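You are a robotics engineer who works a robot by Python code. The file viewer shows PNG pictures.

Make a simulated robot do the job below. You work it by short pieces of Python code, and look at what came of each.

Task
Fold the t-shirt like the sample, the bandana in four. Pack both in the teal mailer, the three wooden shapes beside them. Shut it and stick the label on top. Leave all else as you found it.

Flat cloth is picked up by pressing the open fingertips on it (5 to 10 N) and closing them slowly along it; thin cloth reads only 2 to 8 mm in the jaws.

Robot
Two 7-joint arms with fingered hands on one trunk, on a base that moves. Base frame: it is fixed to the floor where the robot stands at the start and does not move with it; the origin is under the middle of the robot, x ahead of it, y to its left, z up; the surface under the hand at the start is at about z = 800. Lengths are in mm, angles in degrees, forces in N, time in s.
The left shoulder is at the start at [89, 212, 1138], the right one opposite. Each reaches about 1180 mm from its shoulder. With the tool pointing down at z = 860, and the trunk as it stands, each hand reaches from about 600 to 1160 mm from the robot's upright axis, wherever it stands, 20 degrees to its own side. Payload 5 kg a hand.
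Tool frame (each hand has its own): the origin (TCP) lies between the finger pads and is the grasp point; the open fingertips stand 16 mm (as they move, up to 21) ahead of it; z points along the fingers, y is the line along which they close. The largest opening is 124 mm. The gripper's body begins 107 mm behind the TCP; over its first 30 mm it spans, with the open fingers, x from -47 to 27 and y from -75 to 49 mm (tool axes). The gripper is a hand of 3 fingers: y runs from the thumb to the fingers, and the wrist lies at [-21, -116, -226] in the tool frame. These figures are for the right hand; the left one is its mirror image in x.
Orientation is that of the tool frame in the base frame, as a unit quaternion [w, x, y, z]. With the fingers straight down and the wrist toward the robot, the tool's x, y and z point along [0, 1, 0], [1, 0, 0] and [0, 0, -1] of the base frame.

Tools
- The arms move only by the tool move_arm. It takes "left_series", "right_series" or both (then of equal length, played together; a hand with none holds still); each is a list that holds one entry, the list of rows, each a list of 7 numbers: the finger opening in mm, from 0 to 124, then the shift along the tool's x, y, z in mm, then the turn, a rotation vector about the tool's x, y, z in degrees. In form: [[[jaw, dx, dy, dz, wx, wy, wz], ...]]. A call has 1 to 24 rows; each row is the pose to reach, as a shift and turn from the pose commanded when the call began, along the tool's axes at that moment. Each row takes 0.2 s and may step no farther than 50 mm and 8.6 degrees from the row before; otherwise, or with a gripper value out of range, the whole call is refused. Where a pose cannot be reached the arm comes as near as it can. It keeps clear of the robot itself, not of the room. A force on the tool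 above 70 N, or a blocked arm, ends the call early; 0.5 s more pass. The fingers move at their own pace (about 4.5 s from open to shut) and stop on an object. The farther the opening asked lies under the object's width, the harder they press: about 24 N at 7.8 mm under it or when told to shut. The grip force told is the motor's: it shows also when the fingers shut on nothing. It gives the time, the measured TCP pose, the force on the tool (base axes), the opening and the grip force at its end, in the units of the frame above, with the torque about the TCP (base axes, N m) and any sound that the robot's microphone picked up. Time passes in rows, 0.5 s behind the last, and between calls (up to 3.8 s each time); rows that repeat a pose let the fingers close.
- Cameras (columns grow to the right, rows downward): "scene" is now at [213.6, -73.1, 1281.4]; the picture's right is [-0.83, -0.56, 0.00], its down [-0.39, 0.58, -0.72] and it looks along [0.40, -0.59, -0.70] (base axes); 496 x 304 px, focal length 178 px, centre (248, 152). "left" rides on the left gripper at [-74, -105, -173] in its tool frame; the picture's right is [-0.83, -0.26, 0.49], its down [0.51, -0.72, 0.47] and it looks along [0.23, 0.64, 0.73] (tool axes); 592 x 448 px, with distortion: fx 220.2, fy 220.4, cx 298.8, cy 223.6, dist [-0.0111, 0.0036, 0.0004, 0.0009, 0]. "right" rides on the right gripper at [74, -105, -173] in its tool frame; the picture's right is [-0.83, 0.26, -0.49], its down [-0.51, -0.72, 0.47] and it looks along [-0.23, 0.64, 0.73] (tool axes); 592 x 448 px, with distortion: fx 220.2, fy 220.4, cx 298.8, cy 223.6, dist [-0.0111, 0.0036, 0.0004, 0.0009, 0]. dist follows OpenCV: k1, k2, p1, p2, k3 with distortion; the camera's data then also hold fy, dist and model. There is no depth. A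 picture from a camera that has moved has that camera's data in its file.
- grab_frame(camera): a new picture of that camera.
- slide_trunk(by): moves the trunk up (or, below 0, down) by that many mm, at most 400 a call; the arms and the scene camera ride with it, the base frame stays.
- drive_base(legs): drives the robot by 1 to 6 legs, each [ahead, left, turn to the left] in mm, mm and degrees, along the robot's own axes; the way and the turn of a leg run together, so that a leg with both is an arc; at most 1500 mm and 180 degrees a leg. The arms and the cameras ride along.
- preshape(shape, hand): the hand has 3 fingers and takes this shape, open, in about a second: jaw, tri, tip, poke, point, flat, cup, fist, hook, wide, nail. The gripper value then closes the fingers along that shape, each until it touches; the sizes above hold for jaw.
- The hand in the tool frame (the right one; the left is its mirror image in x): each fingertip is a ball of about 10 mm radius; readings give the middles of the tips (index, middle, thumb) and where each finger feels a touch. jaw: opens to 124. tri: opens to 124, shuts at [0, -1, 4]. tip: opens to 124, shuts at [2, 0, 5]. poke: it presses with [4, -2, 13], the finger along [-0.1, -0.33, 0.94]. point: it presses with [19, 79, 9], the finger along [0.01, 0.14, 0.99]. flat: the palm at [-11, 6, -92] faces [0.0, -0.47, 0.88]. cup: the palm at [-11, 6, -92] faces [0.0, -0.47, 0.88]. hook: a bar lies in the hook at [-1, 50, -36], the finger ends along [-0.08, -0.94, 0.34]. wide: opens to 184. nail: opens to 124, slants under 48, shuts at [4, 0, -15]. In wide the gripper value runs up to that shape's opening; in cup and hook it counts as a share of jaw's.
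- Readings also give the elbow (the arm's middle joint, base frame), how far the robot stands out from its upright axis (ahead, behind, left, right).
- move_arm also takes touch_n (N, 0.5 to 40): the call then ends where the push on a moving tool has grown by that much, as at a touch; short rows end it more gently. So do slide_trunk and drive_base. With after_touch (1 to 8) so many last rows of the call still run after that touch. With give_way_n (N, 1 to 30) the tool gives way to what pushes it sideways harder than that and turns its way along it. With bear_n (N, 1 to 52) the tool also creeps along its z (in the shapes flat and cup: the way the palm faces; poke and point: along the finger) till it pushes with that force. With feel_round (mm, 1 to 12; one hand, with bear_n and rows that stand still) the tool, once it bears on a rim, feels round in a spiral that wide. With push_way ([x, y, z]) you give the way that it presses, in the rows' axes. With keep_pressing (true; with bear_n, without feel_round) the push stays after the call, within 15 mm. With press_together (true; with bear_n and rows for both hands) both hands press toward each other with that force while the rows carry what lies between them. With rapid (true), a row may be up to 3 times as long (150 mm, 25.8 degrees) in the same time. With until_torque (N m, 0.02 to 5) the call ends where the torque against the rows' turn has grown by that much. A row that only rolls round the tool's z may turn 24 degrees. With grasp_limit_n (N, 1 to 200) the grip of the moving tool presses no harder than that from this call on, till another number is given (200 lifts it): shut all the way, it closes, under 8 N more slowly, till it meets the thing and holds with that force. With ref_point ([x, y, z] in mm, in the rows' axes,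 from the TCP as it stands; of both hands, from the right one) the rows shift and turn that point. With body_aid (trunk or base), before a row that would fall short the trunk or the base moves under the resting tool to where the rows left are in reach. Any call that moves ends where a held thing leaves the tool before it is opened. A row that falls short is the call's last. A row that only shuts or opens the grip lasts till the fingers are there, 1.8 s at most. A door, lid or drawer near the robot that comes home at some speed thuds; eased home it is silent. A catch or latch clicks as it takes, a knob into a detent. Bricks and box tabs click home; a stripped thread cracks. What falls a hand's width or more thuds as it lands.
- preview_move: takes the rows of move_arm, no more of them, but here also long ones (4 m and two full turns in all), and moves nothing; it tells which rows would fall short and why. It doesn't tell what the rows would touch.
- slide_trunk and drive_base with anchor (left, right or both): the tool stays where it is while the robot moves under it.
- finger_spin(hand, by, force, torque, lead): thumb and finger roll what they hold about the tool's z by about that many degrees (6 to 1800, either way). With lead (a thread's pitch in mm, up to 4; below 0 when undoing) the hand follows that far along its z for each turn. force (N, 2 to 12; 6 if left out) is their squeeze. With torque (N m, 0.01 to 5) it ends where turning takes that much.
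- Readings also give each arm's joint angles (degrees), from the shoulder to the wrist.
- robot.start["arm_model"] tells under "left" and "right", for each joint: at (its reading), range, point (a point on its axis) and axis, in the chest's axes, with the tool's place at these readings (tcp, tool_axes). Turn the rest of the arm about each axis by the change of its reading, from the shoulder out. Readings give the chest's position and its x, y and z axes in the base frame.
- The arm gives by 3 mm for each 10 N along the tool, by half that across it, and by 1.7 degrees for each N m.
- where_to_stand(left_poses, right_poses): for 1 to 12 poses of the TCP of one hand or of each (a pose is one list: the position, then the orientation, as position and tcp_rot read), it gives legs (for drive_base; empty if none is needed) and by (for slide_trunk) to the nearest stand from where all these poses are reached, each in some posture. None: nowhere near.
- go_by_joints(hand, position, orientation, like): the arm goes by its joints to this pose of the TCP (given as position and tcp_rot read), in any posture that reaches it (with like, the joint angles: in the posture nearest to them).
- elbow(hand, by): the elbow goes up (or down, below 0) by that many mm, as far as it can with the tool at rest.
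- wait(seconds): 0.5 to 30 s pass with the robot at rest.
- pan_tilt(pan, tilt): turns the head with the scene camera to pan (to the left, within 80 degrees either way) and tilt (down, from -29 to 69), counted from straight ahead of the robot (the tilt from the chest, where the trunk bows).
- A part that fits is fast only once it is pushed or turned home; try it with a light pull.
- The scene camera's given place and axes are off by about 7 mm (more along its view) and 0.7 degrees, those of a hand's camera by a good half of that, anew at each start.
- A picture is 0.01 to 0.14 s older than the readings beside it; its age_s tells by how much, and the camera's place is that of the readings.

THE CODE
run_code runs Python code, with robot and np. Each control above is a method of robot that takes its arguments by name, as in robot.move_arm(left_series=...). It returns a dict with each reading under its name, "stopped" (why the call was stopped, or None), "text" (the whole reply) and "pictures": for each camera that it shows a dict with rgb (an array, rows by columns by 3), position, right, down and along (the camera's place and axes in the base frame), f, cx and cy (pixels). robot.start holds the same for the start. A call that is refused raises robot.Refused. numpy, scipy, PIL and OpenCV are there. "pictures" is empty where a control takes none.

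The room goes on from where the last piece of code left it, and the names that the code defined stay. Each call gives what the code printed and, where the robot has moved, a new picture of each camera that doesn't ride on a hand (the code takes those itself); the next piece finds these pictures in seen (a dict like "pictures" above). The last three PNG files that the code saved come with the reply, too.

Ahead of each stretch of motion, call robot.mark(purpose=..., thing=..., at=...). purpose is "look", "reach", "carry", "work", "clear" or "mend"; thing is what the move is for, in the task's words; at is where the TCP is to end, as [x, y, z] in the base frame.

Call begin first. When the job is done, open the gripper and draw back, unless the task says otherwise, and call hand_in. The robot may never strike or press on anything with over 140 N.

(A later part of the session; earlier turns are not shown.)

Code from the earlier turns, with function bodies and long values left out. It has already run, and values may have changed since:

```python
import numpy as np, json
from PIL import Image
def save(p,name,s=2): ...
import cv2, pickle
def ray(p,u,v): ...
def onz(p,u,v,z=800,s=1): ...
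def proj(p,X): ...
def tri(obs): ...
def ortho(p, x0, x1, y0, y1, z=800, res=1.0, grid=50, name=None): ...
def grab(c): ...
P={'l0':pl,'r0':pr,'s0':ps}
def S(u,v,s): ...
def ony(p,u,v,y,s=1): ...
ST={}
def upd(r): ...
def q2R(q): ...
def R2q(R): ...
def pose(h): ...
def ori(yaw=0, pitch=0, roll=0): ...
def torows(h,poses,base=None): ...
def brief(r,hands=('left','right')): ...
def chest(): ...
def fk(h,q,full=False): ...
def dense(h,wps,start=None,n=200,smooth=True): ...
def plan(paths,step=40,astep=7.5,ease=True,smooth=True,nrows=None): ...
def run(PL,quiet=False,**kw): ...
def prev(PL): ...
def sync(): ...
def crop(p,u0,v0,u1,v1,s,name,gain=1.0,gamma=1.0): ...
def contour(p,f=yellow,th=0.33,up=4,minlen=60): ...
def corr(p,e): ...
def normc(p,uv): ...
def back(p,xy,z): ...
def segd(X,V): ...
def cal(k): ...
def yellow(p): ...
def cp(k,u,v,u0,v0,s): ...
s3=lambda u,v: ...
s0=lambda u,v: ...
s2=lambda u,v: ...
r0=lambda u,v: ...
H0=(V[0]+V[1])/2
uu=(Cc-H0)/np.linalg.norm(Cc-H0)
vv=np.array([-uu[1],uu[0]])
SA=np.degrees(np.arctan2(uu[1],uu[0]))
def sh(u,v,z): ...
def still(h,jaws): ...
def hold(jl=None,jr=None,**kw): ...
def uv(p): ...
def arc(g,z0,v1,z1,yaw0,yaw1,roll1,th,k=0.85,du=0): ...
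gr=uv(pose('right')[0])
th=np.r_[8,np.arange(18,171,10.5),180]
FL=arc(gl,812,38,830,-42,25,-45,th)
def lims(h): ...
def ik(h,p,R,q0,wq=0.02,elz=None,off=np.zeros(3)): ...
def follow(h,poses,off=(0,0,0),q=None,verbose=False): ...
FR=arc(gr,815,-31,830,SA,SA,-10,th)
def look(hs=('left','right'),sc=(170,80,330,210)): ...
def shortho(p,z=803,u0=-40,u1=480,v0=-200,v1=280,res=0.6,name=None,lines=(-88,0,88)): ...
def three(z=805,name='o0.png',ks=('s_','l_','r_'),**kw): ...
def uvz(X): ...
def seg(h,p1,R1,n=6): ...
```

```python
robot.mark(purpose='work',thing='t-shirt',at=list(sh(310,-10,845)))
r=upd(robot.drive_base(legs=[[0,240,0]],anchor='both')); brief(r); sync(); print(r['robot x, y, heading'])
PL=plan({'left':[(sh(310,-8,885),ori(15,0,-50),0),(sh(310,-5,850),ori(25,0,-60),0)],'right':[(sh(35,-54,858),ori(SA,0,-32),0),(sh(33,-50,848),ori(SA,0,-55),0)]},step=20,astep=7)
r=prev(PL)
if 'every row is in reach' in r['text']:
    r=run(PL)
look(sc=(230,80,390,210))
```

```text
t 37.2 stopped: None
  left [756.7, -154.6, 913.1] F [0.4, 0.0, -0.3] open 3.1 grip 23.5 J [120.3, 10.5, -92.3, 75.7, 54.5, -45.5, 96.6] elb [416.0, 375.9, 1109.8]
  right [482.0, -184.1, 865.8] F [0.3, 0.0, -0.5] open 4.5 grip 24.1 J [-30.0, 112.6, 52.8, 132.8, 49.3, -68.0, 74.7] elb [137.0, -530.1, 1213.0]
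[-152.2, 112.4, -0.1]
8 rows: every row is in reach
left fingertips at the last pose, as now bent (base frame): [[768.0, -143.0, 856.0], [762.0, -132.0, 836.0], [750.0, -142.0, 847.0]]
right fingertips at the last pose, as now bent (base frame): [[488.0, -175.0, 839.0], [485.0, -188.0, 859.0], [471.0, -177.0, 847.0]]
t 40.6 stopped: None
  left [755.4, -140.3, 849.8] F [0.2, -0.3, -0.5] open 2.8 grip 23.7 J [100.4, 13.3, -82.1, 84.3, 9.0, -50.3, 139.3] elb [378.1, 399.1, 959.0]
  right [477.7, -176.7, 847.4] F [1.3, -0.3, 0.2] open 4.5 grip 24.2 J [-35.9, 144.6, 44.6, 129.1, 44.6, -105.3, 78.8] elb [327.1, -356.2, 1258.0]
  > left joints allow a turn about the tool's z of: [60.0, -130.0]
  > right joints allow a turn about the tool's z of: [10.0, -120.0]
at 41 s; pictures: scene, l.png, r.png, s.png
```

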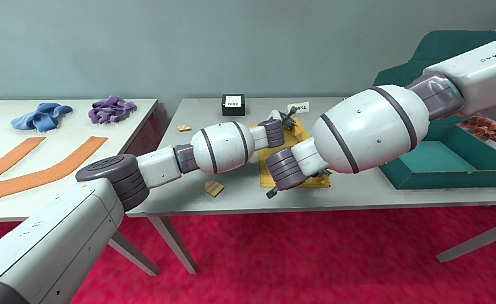

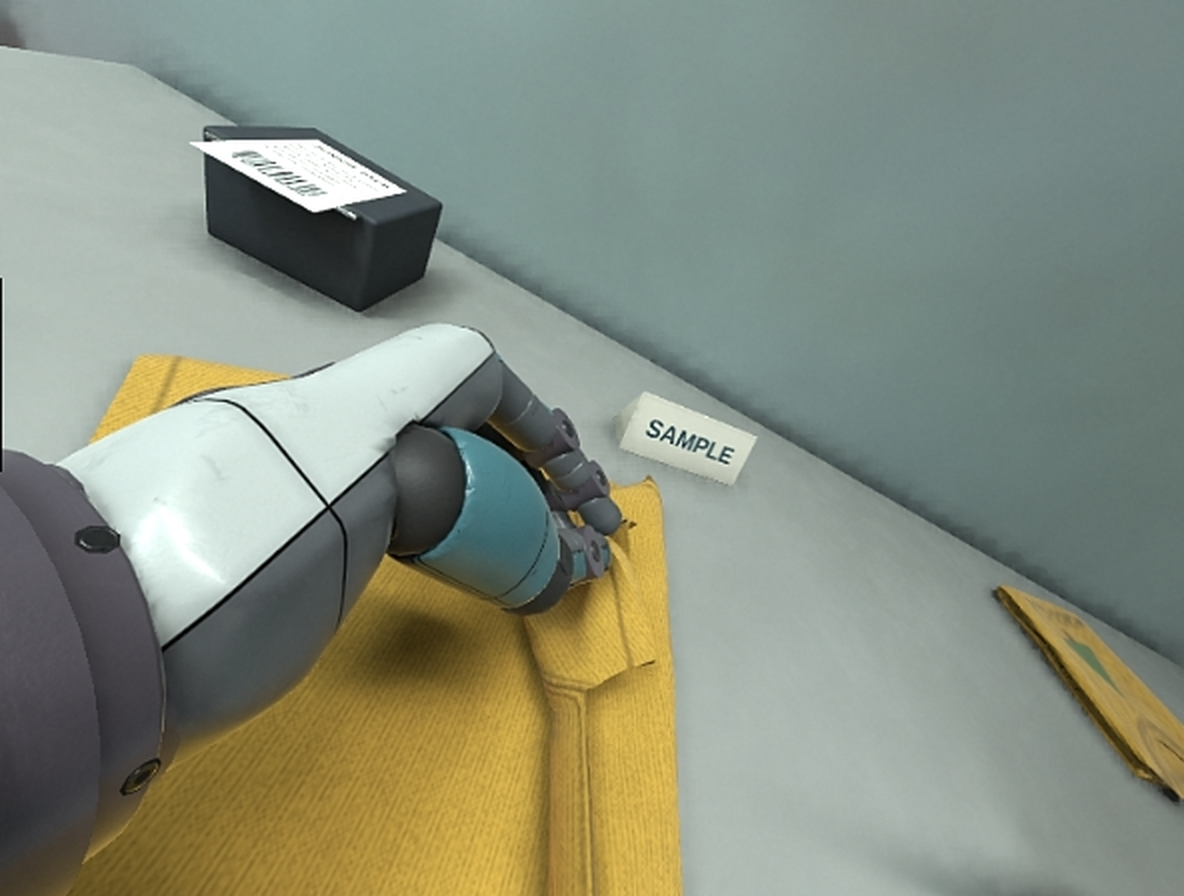

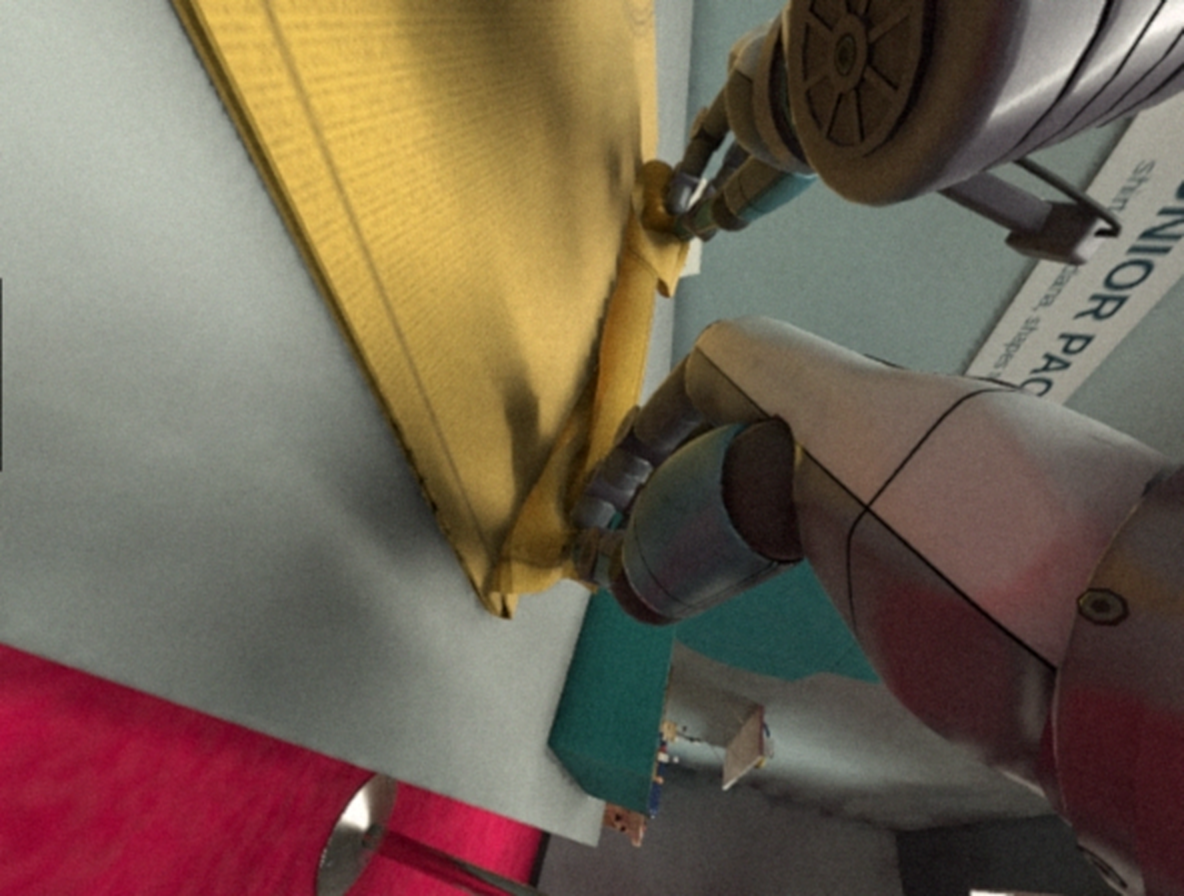

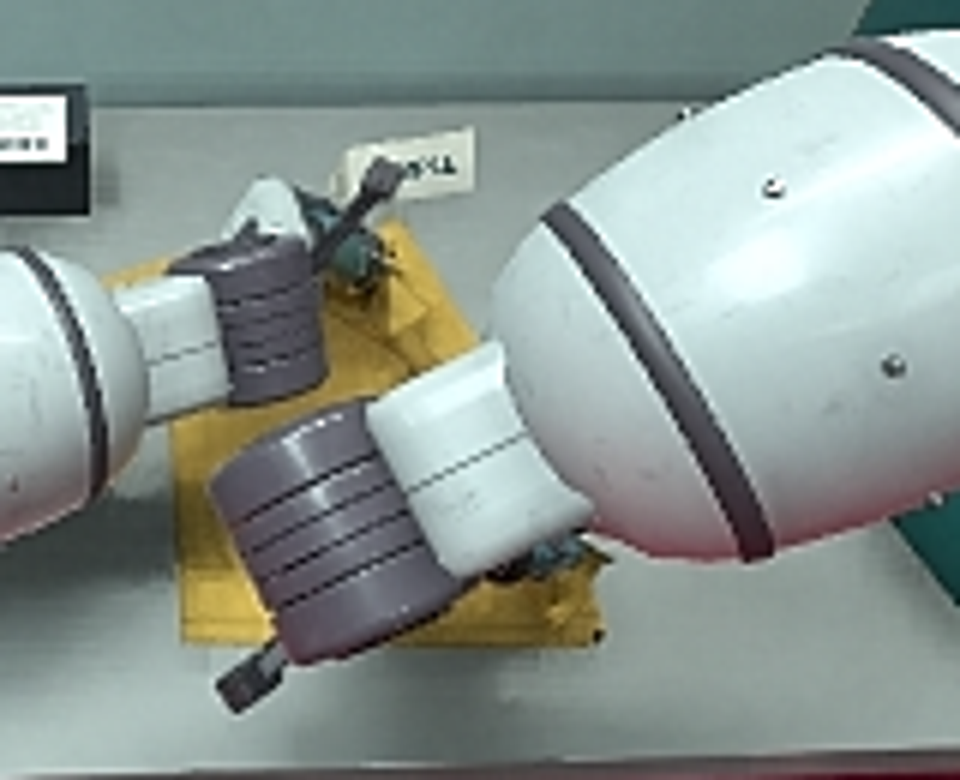

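```python
P['l4']=P['l_']
three(z=808,res=0.7,v0=-170,v1=270,ks=('s_','l_'))
crop(P['r_'],225,60,375,325,5,'r.png',1.5,0.8)
```

```text
at 41 s; pictures: o0.png, r.png
```

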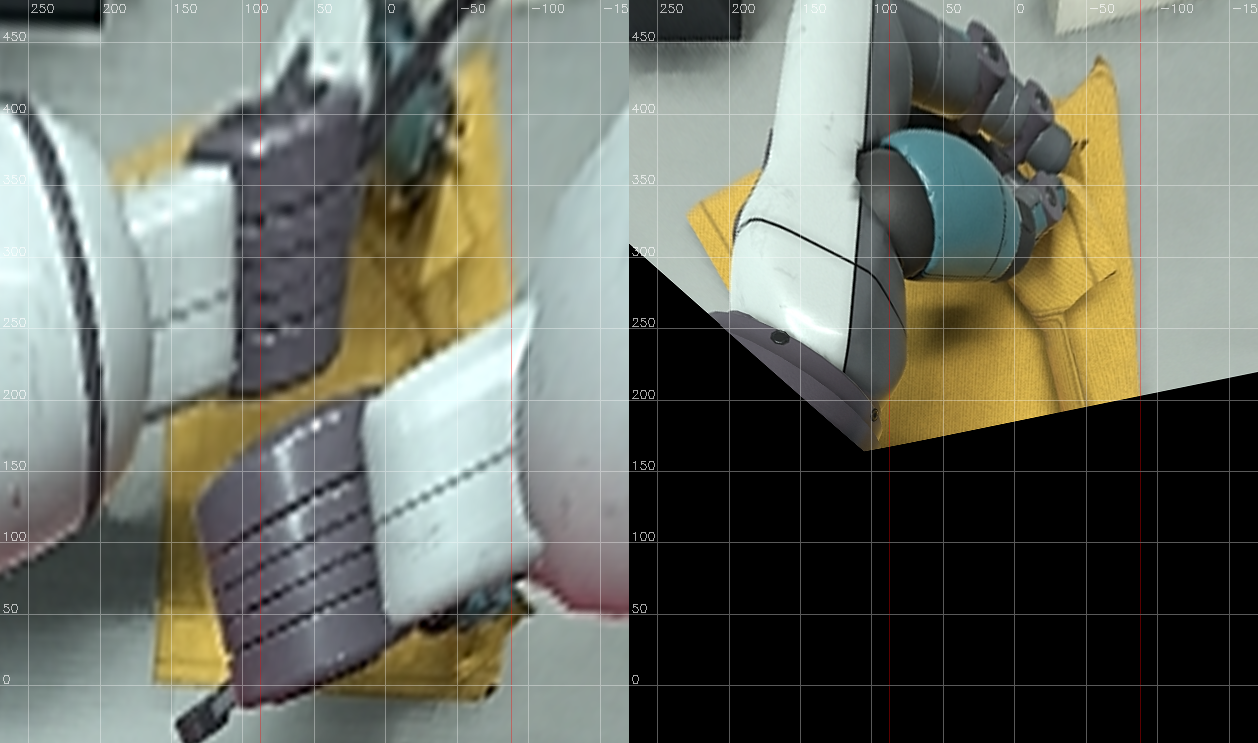

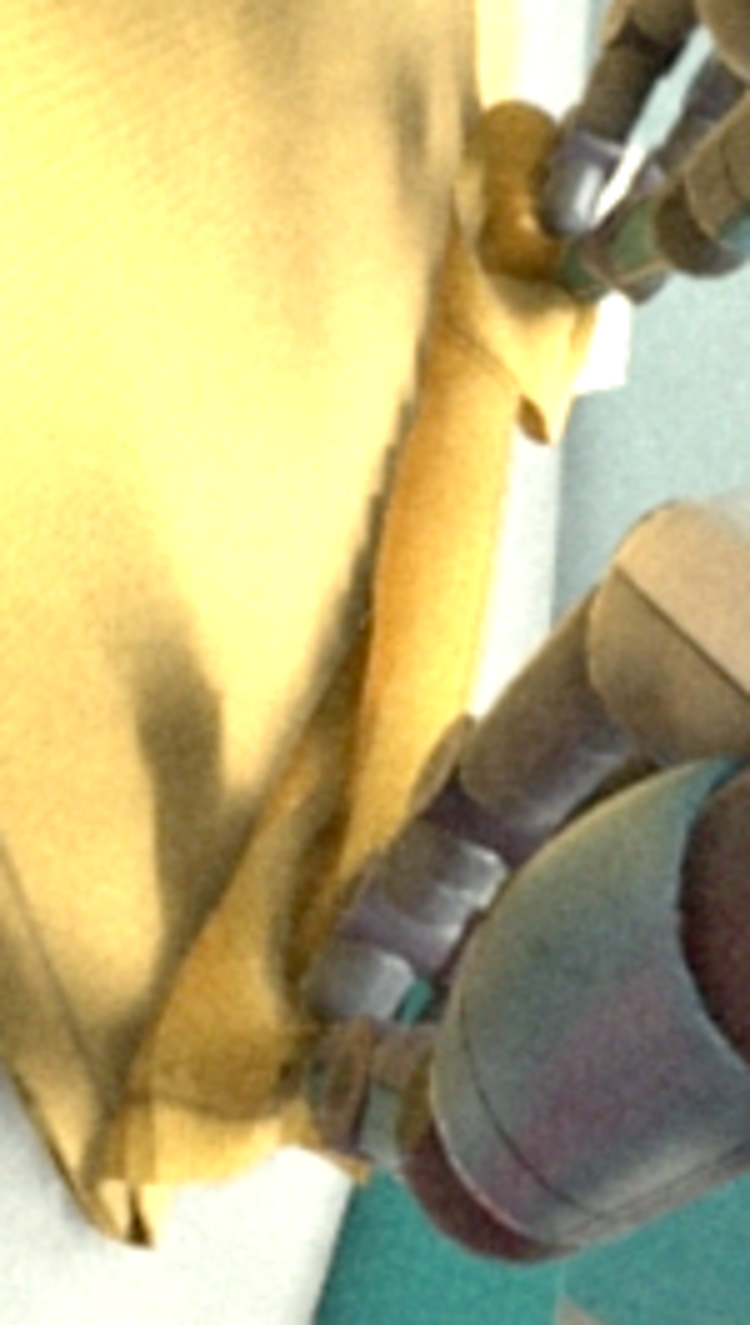

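```python
PL=plan({'left':[(sh(310,-50,895),ori(15,0,-65),0),(sh(310,-118,905),ori(0,0,-70),0)],'right':[(sh(32,-75,855),ori(SA,0,-55),0),(sh(30,-100,853),ori(SA,0,-55),0)]},step=20,astep=7)
r=prev(PL)
if 'every row is in reach' in r['text']:
    robot.mark(purpose='work',thing='t-shirt',at=list(sh(310,-118,905)))
    r=run(PL)
    look(sc=(230,80,390,210)); three(z=805,res=0.7,v0=-170,v1=270,ks=('s_','l_'))
```

```text
8 rows: every row is in reach
left fingertips at the last pose, as now bent (base frame): [[762.0, -260.0, 912.0], [762.0, -252.0, 890.0], [747.0, -253.0, 903.0]]
right fingertips at the last pose, as now bent (base frame): [[485.0, -225.0, 844.0], [480.0, -238.0, 864.0], [467.0, -227.0, 852.0]]
t 42.9 stopped: None
  left [751.8, -252.8, 905.5] F [0.1, 0.1, -0.6] open 2.2 grip 24.5 J [109.2, 6.2, -89.8, 68.3, 27.6, -14.8, 129.5] elb [404.9, 340.0, 1020.0]
  right [472.8, -226.4, 852.6] F [1.4, 0.0, 0.2] open 4.5 grip 24.2 J [-32.4, 138.5, 40.4, 131.2, 40.5, -102.4, 75.9] elb [292.0, -399.1, 1265.9]
  > left joints allow a turn about the tool's z of: [80.0, -100.0]
  > right joints allow a turn about the tool's z of: [20.0, -140.0]
at 46 s; pictures: scene, r.png, s.png, o0.png
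```

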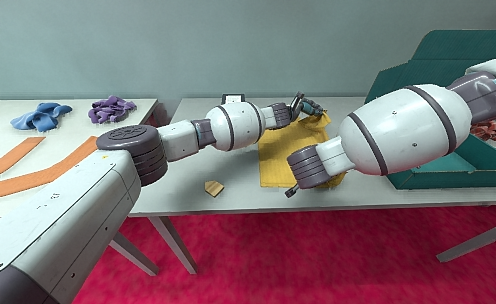

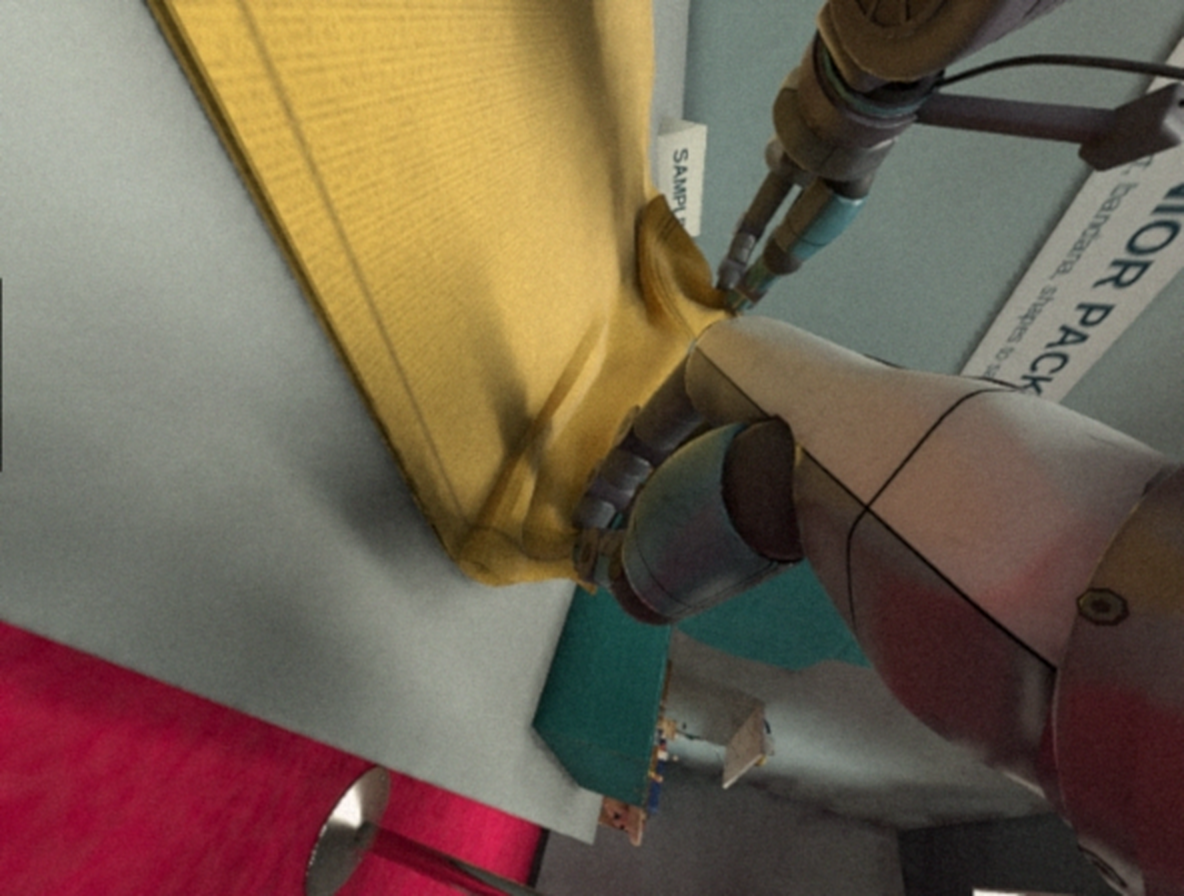

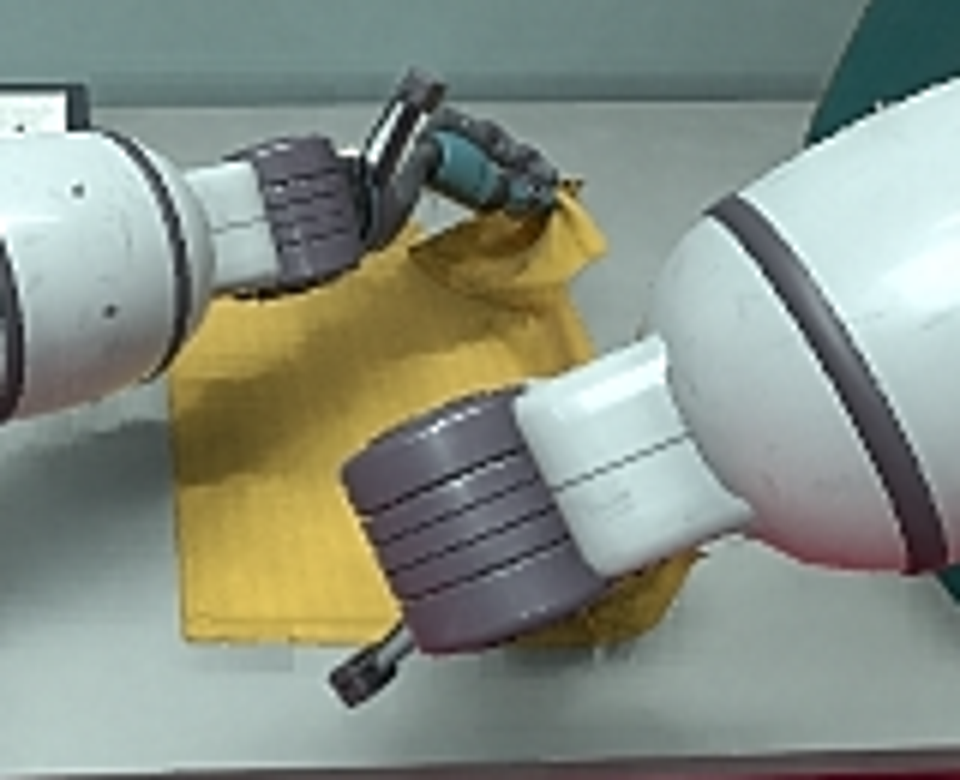

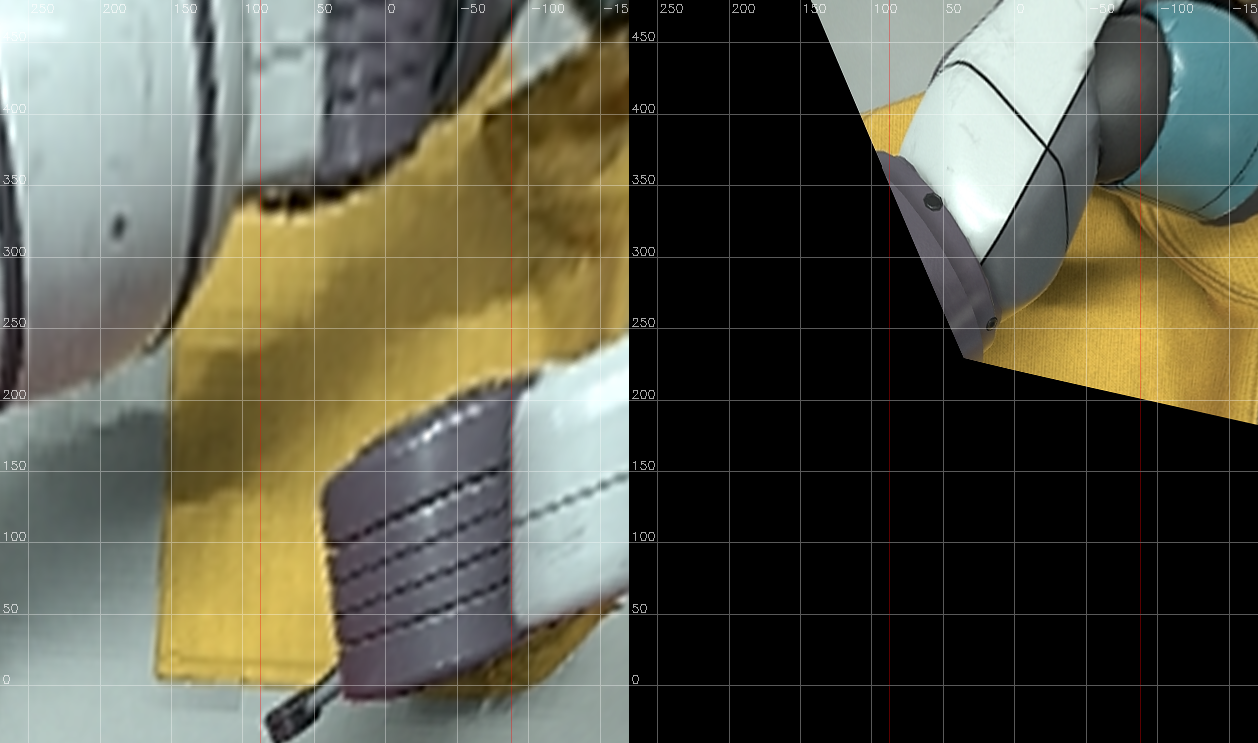

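```python
PL=plan({'left':[(sh(305,-80,888),ori(10,0,-78),0),(sh(300,-32,866),ori(20,0,-80),0)],'right':[(sh(30,-82,846),ori(SA,0,-55),0),(sh(30,-60,840),ori(SA,0,-54),0)]},step=20,astep=7)
r=prev(PL)
q=follow('left',PL['left']); print(q, np.array(fk('left',q[2],True)[2]))
if 'every row is in reach' in r['text'] and fk('left',q[2],True)[2][5][2]>880:
    r=run(PL)
    look(sc=(230,80,390,210)); three(z=808,res=0.7,v0=-170,v1=270,ks=('s_','l_'))
```

```text
6 rows: every row is in reach
left fingertips at the last pose, as now bent (base frame): [[755.0, -169.0, 874.0], [754.0, -165.0, 850.0], [741.0, -170.0, 863.0]]
right fingertips at the last pose, as now bent (base frame): [[486.0, -185.0, 831.0], [482.0, -198.0, 851.0], [468.0, -187.0, 839.0]]
(np.float64(0.0), np.float64(30.2), array([ 81.7,   9. , -61.4,  82.3, -10.4, -31.4, 139.5])) [[ -59.9  240.6 1138.2]
 [ -59.9  324.4 1138.2]
 [  45.7  346.8 1043.5]
 [ 307.1  367.9  832.2]
 [ 404.1  259.   832. ]
 [ 558.9    7.   884.2]
 [ 604.8  -22.3  876.6]]
t 47.3 stopped: stopped in row 6 (left hand): the arm was blocked (forearm on something outside); the commanded pose is now the measured one
  left [746.0, -195.8, 882.6] F [0.3, -0.4, -0.9] open 2.0 grip 23.9 J [87.3, 8.5, -65.7, 79.1, -1.5, -27.5, 135.7] elb [334.0, 362.0, 867.0]
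  right [473.5, -196.5, 841.2] F [1.0, -0.4, 0.3] open 4.5 grip 24.1 J [-35.2, 142.2, 42.8, 130.0, 42.5, -103.9, 78.5] elb [315.0, -373.0, 1256.0]
  > left joints allow a turn about the tool's z of: [130.0, -170.0]
  > right joints allow a turn about the tool's z of: [10.0, -120.0]
  > the left forearm leant on something, up to 23 N
  > stops so far: 1
  > stopped in row 6 (left hand): the arm was blocked (forearm on something outside); the commanded pose is now the measured one
at 50 s; pictures: scene, r.png, s.png, o0.png
```

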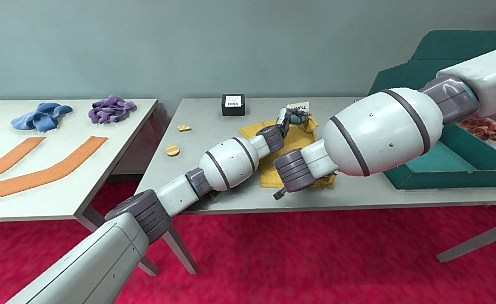

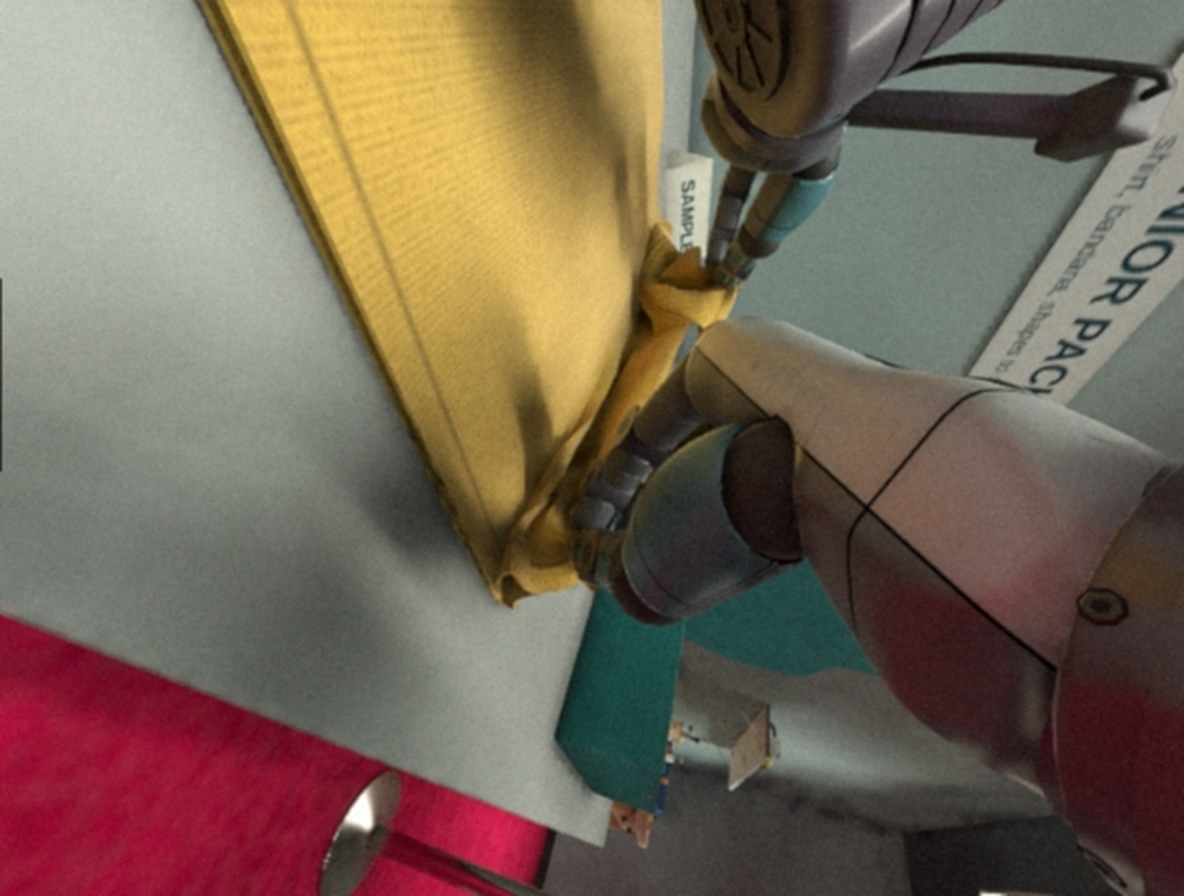

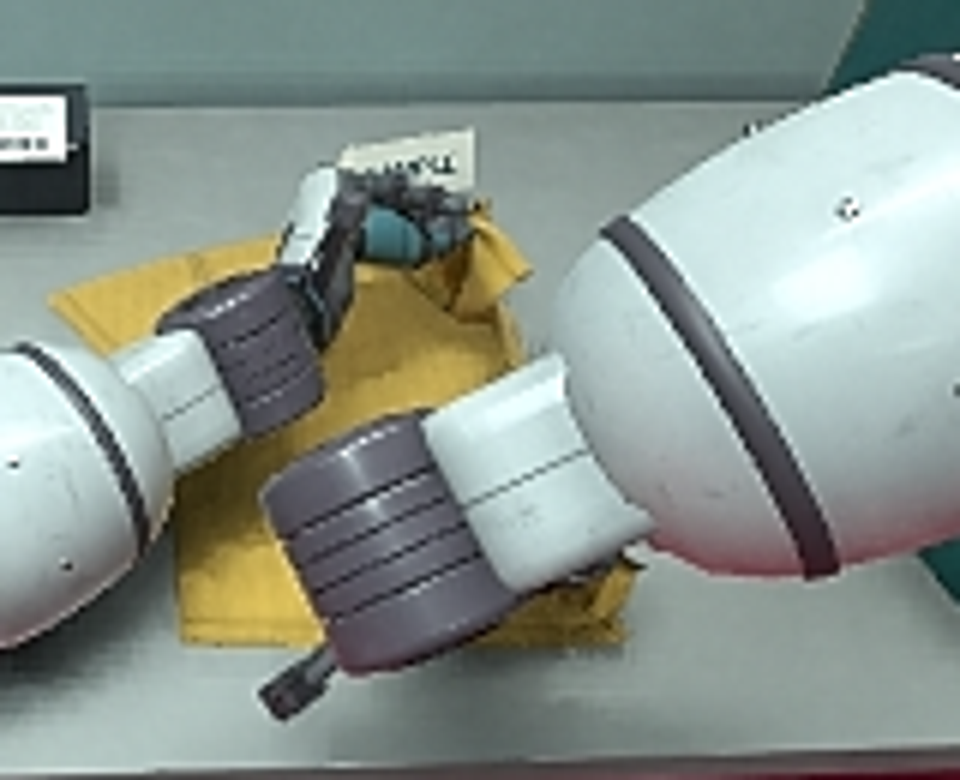

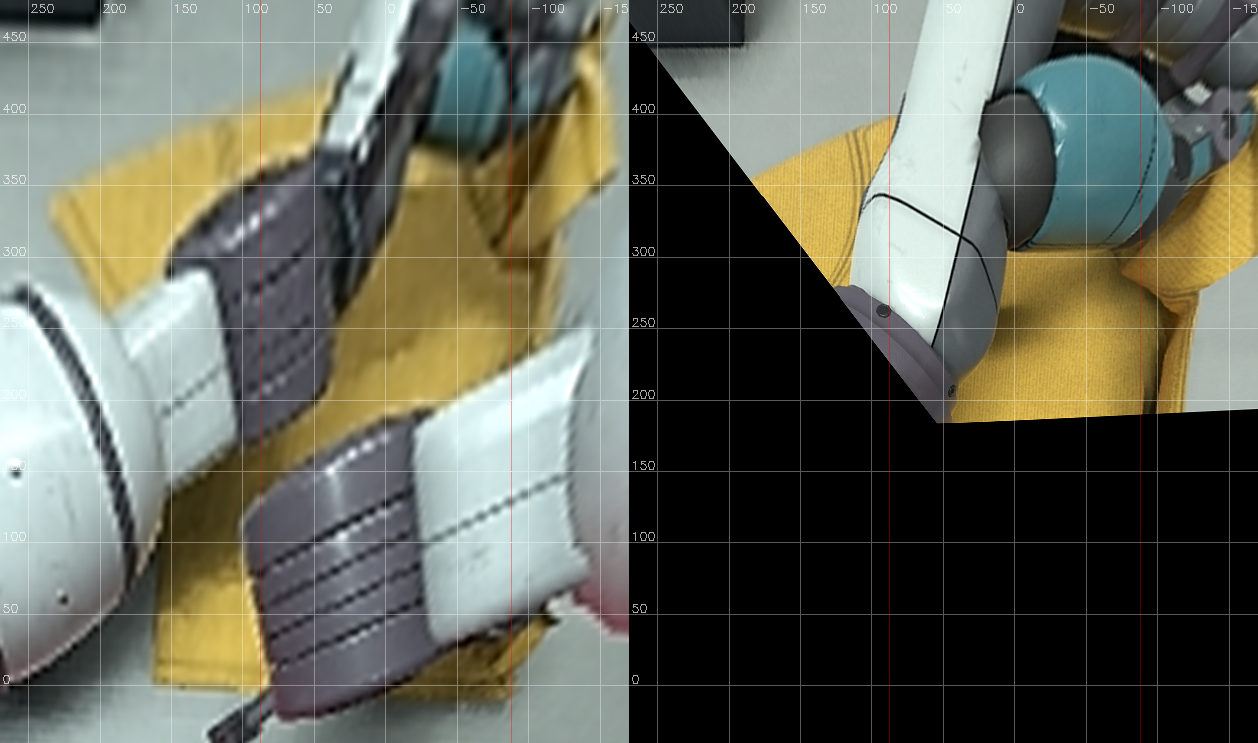

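```python
robot.mark(purpose='mend',thing='t-shirt',at=list(pose('left')[0]))
r=upd(robot.elbow(hand='left',by=200)); brief(r); sync()
look(sc=(150,80,390,230)); ortho(cal('s_'),350,1000,-350,450,z=805,res=0.8,name='o0.png')
```

```text
t 52.4 stopped: None
  left [746.3, -195.3, 880.8] F [0.1, -0.2, -1.0] open 2.0 grip 23.9 J [103.3, 11.9, -90.0, 78.9, -14.1, -30.0, 172.8] elb [385.9, 387.1, 975.0]
  right [474.0, -195.9, 841.4] F [1.1, -0.3, 0.2] open 4.5 grip 24.0 J [-35.3, 142.3, 42.7, 129.9, 42.5, -103.9, 78.6] elb [315.0, -373.1, 1256.9]
  > left hand out of reach, approached as far as the arm can: row 1
  > the left forearm leant on something, up to 10 N
  > stops so far: 1
at 55 s; pictures: scene, r.png, s.png, o0.png
```

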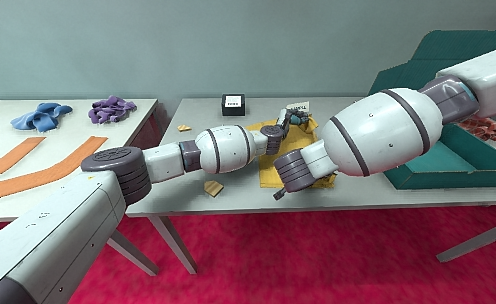

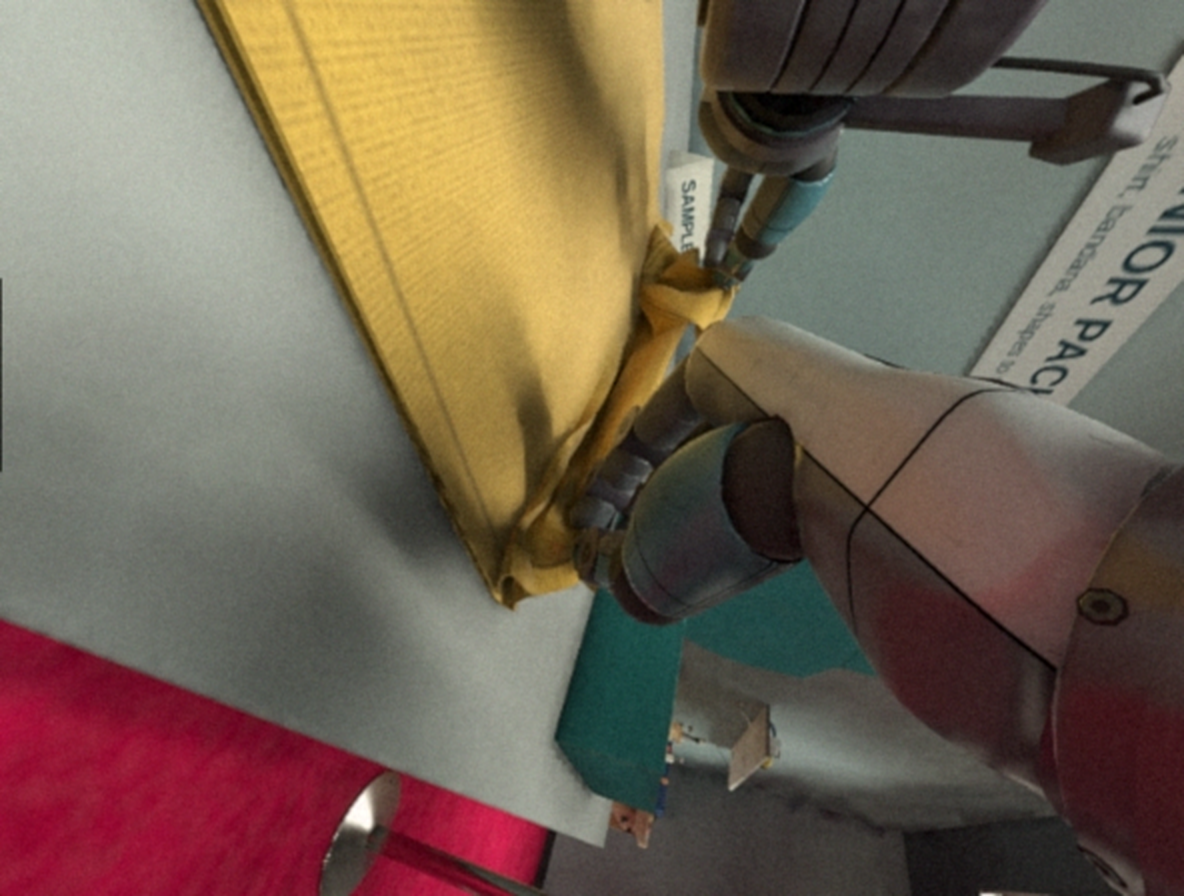

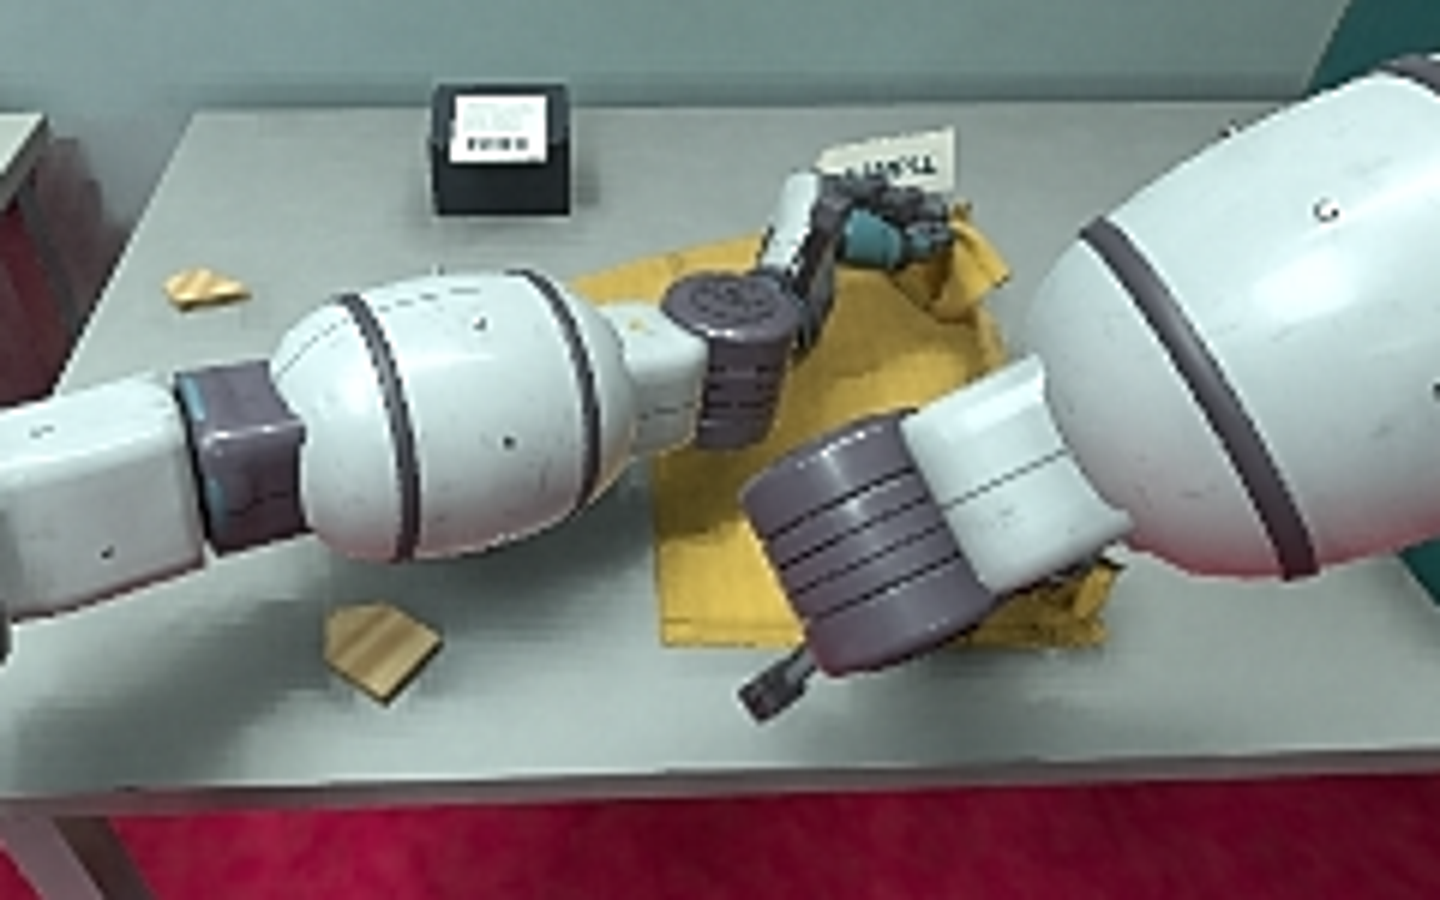

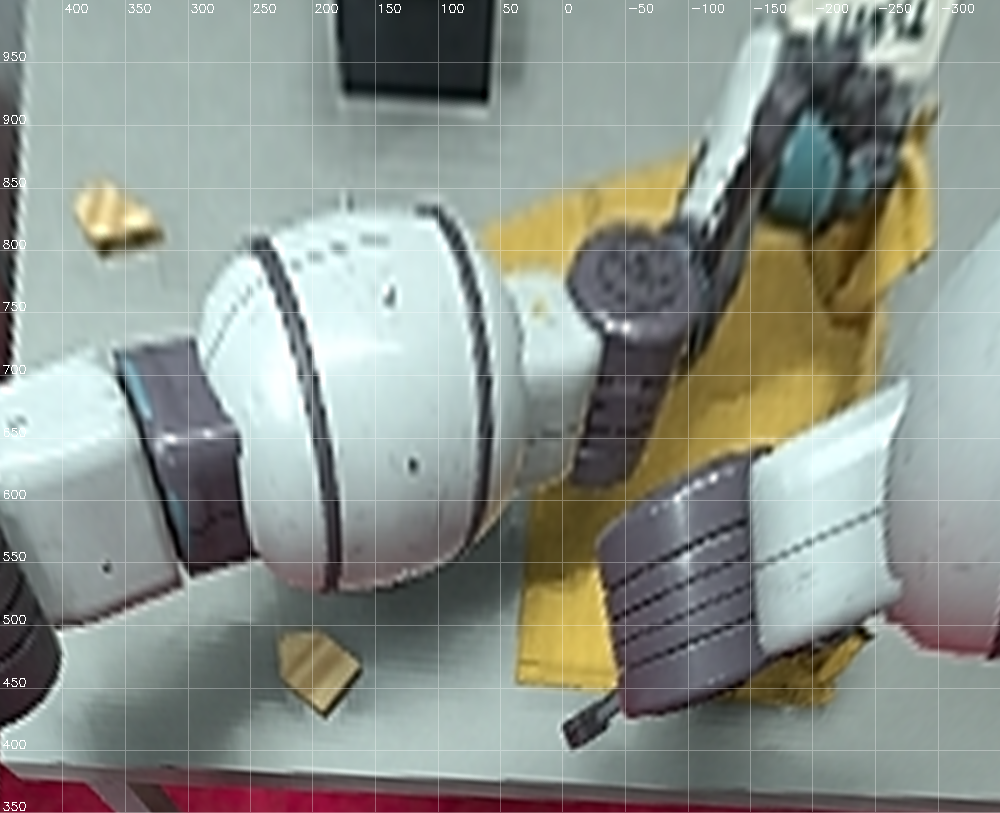

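```python
OBST={'lid':([655,-905,880],[690,-365,1220])}
def boxd(X,lo,hi): return np.linalg.norm(np.maximum(np.maximum(np.array(lo)-X,X-np.array(hi)),0),axis=-1)
def armpts(h,q,off=np.zeros(3)):
    p,Rt,pts=fk(h,q,True); s=1 if h=='right' else -1
    L=[(pts[2]*(1-t)+pts[3]*t,75) for t in(0.3,0.6,0.85)]+[(pts[3],85),(pts[4],65)]+[(pts[4]*(1-t)+pts[5]*t,r_) for t,r_ in((0.25,65),(0.5,75),(0.75,55))]+[(pts[5],62),(pts[6],45)]
    L+=[(p+Rt@np.array(v,float),r_) for v,r_ in(([74*s,-105,-173],22),([85*s,-120,-195],22),([-10*s,-30,-130],38),([-5*s,20,-95],30))]
    return np.array([l[0] for l in L])+off,np.array([l[1] for l in L],float)
def check(PL,off=(0,0,0),q0=None,obst=None):
    ok=True; off=np.array(off,float)
    for h in PL:
        q=np.array(ST[h+'_joint angles'] if q0 is None or h not in q0 else q0[h]); lo,hi=lims(h); w=0;m=1e3;ct=(1e4,0,0);co={k:(1e4,0,0) for k in OBST}
        for i,(p,R,*_) in enumerate(PL[h]):
            q,e1,e2=ik(h,np.array(p,float),R,q,off=off); w=max(w,e1,5*e2); m=min(m,np.min(np.minimum(q-lo,hi-q)))
            X,rad=armpts(h,q,off)
            d=boxd(X,[340,-1240,0],[1140,460,800])-rad; ct=min(ct,(round(float(d.min())),int(d.argmin()),i))
            for k,(a,b) in OBST.items(): d=boxd(X,a,b)-rad; co[k]=min(co[k],(round(float(d.min())),int(d.argmin()),i))
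        print(h,'ik err',round(w,1),'margin',round(m,1),'table',ct,co,'q',q,'elbow',fk(h,q,True)[2][3]+off)
        ok&=ct[0]>18 and all(v[0]>5 for v in co.values())
    return ok
PL=plan({'left':[(sh(303,-40,872),ori(15,0,-68),0),(sh(302,-22,856),ori(18,0,-62),0)],'right':[(sh(30,-60,840),ori(SA,0,-54),0)]},step=20,astep=7)
r=prev(PL)
if check(PL) and 'every row is in reach' in r['text']:
    robot.mark(purpose='work',thing='t-shirt',at=list(PL['left'][-1][0]))
    r=run(PL)
    look(sc=(230,80,390,210)); three(z=808,res=0.7,v0=-170,v1=270,ks=('s_','l_'))
```

```text
4 rows: every row is in reach
left fingertips at the last pose, as now bent (base frame): [[759.0, -159.0, 862.0], [755.0, -149.0, 840.0], [743.0, -157.0, 853.0]]
right fingertips at the last pose, as now bent (base frame): [[486.0, -184.0, 831.0], [482.0, -198.0, 851.0], [468.0, -186.0, 840.0]]
left ik err 0.0 margin 2.4 table (55, 8, 0) {'lid': (246, 13, 0)} q [ 115.8   13.3 -103.5   83.6    9.6  -38.7  160.4] elbow [ 408.2  399.7 1067.6]
right ik err 0.0 margin 3.6 table (60, 10, 0) {'lid': (250, 3, 3)} q [ -36.   143.4   43.7  129.6   43.4 -104.5   79.5] elbow [ 321.8 -365.  1254.9]
t 59.7 stopped: None
  left [747.7, -155.3, 856.8] F [0.9, -0.2, -0.3] open 2.0 grip 23.7 J [110.0, 14.2, -94.7, 83.6, 11.5, -40.0, 149.6] elb [398.9, 406.9, 1024.1]
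  right [474.2, -185.5, 839.9] F [1.4, -0.1, 0.1] open 4.5 grip 23.9 J [-35.8, 143.5, 43.6, 129.7, 43.4, -104.6, 79.2] elb [322.1, -364.0, 1253.9]
  > left joints allow a turn about the tool's z of: [50.0, -120.0]
  > right joints allow a turn about the tool's z of: [10.0, -110.0]
  > stops so far: 1
at 60 s; pictures: scene, r.png, s.png, o0.png
```

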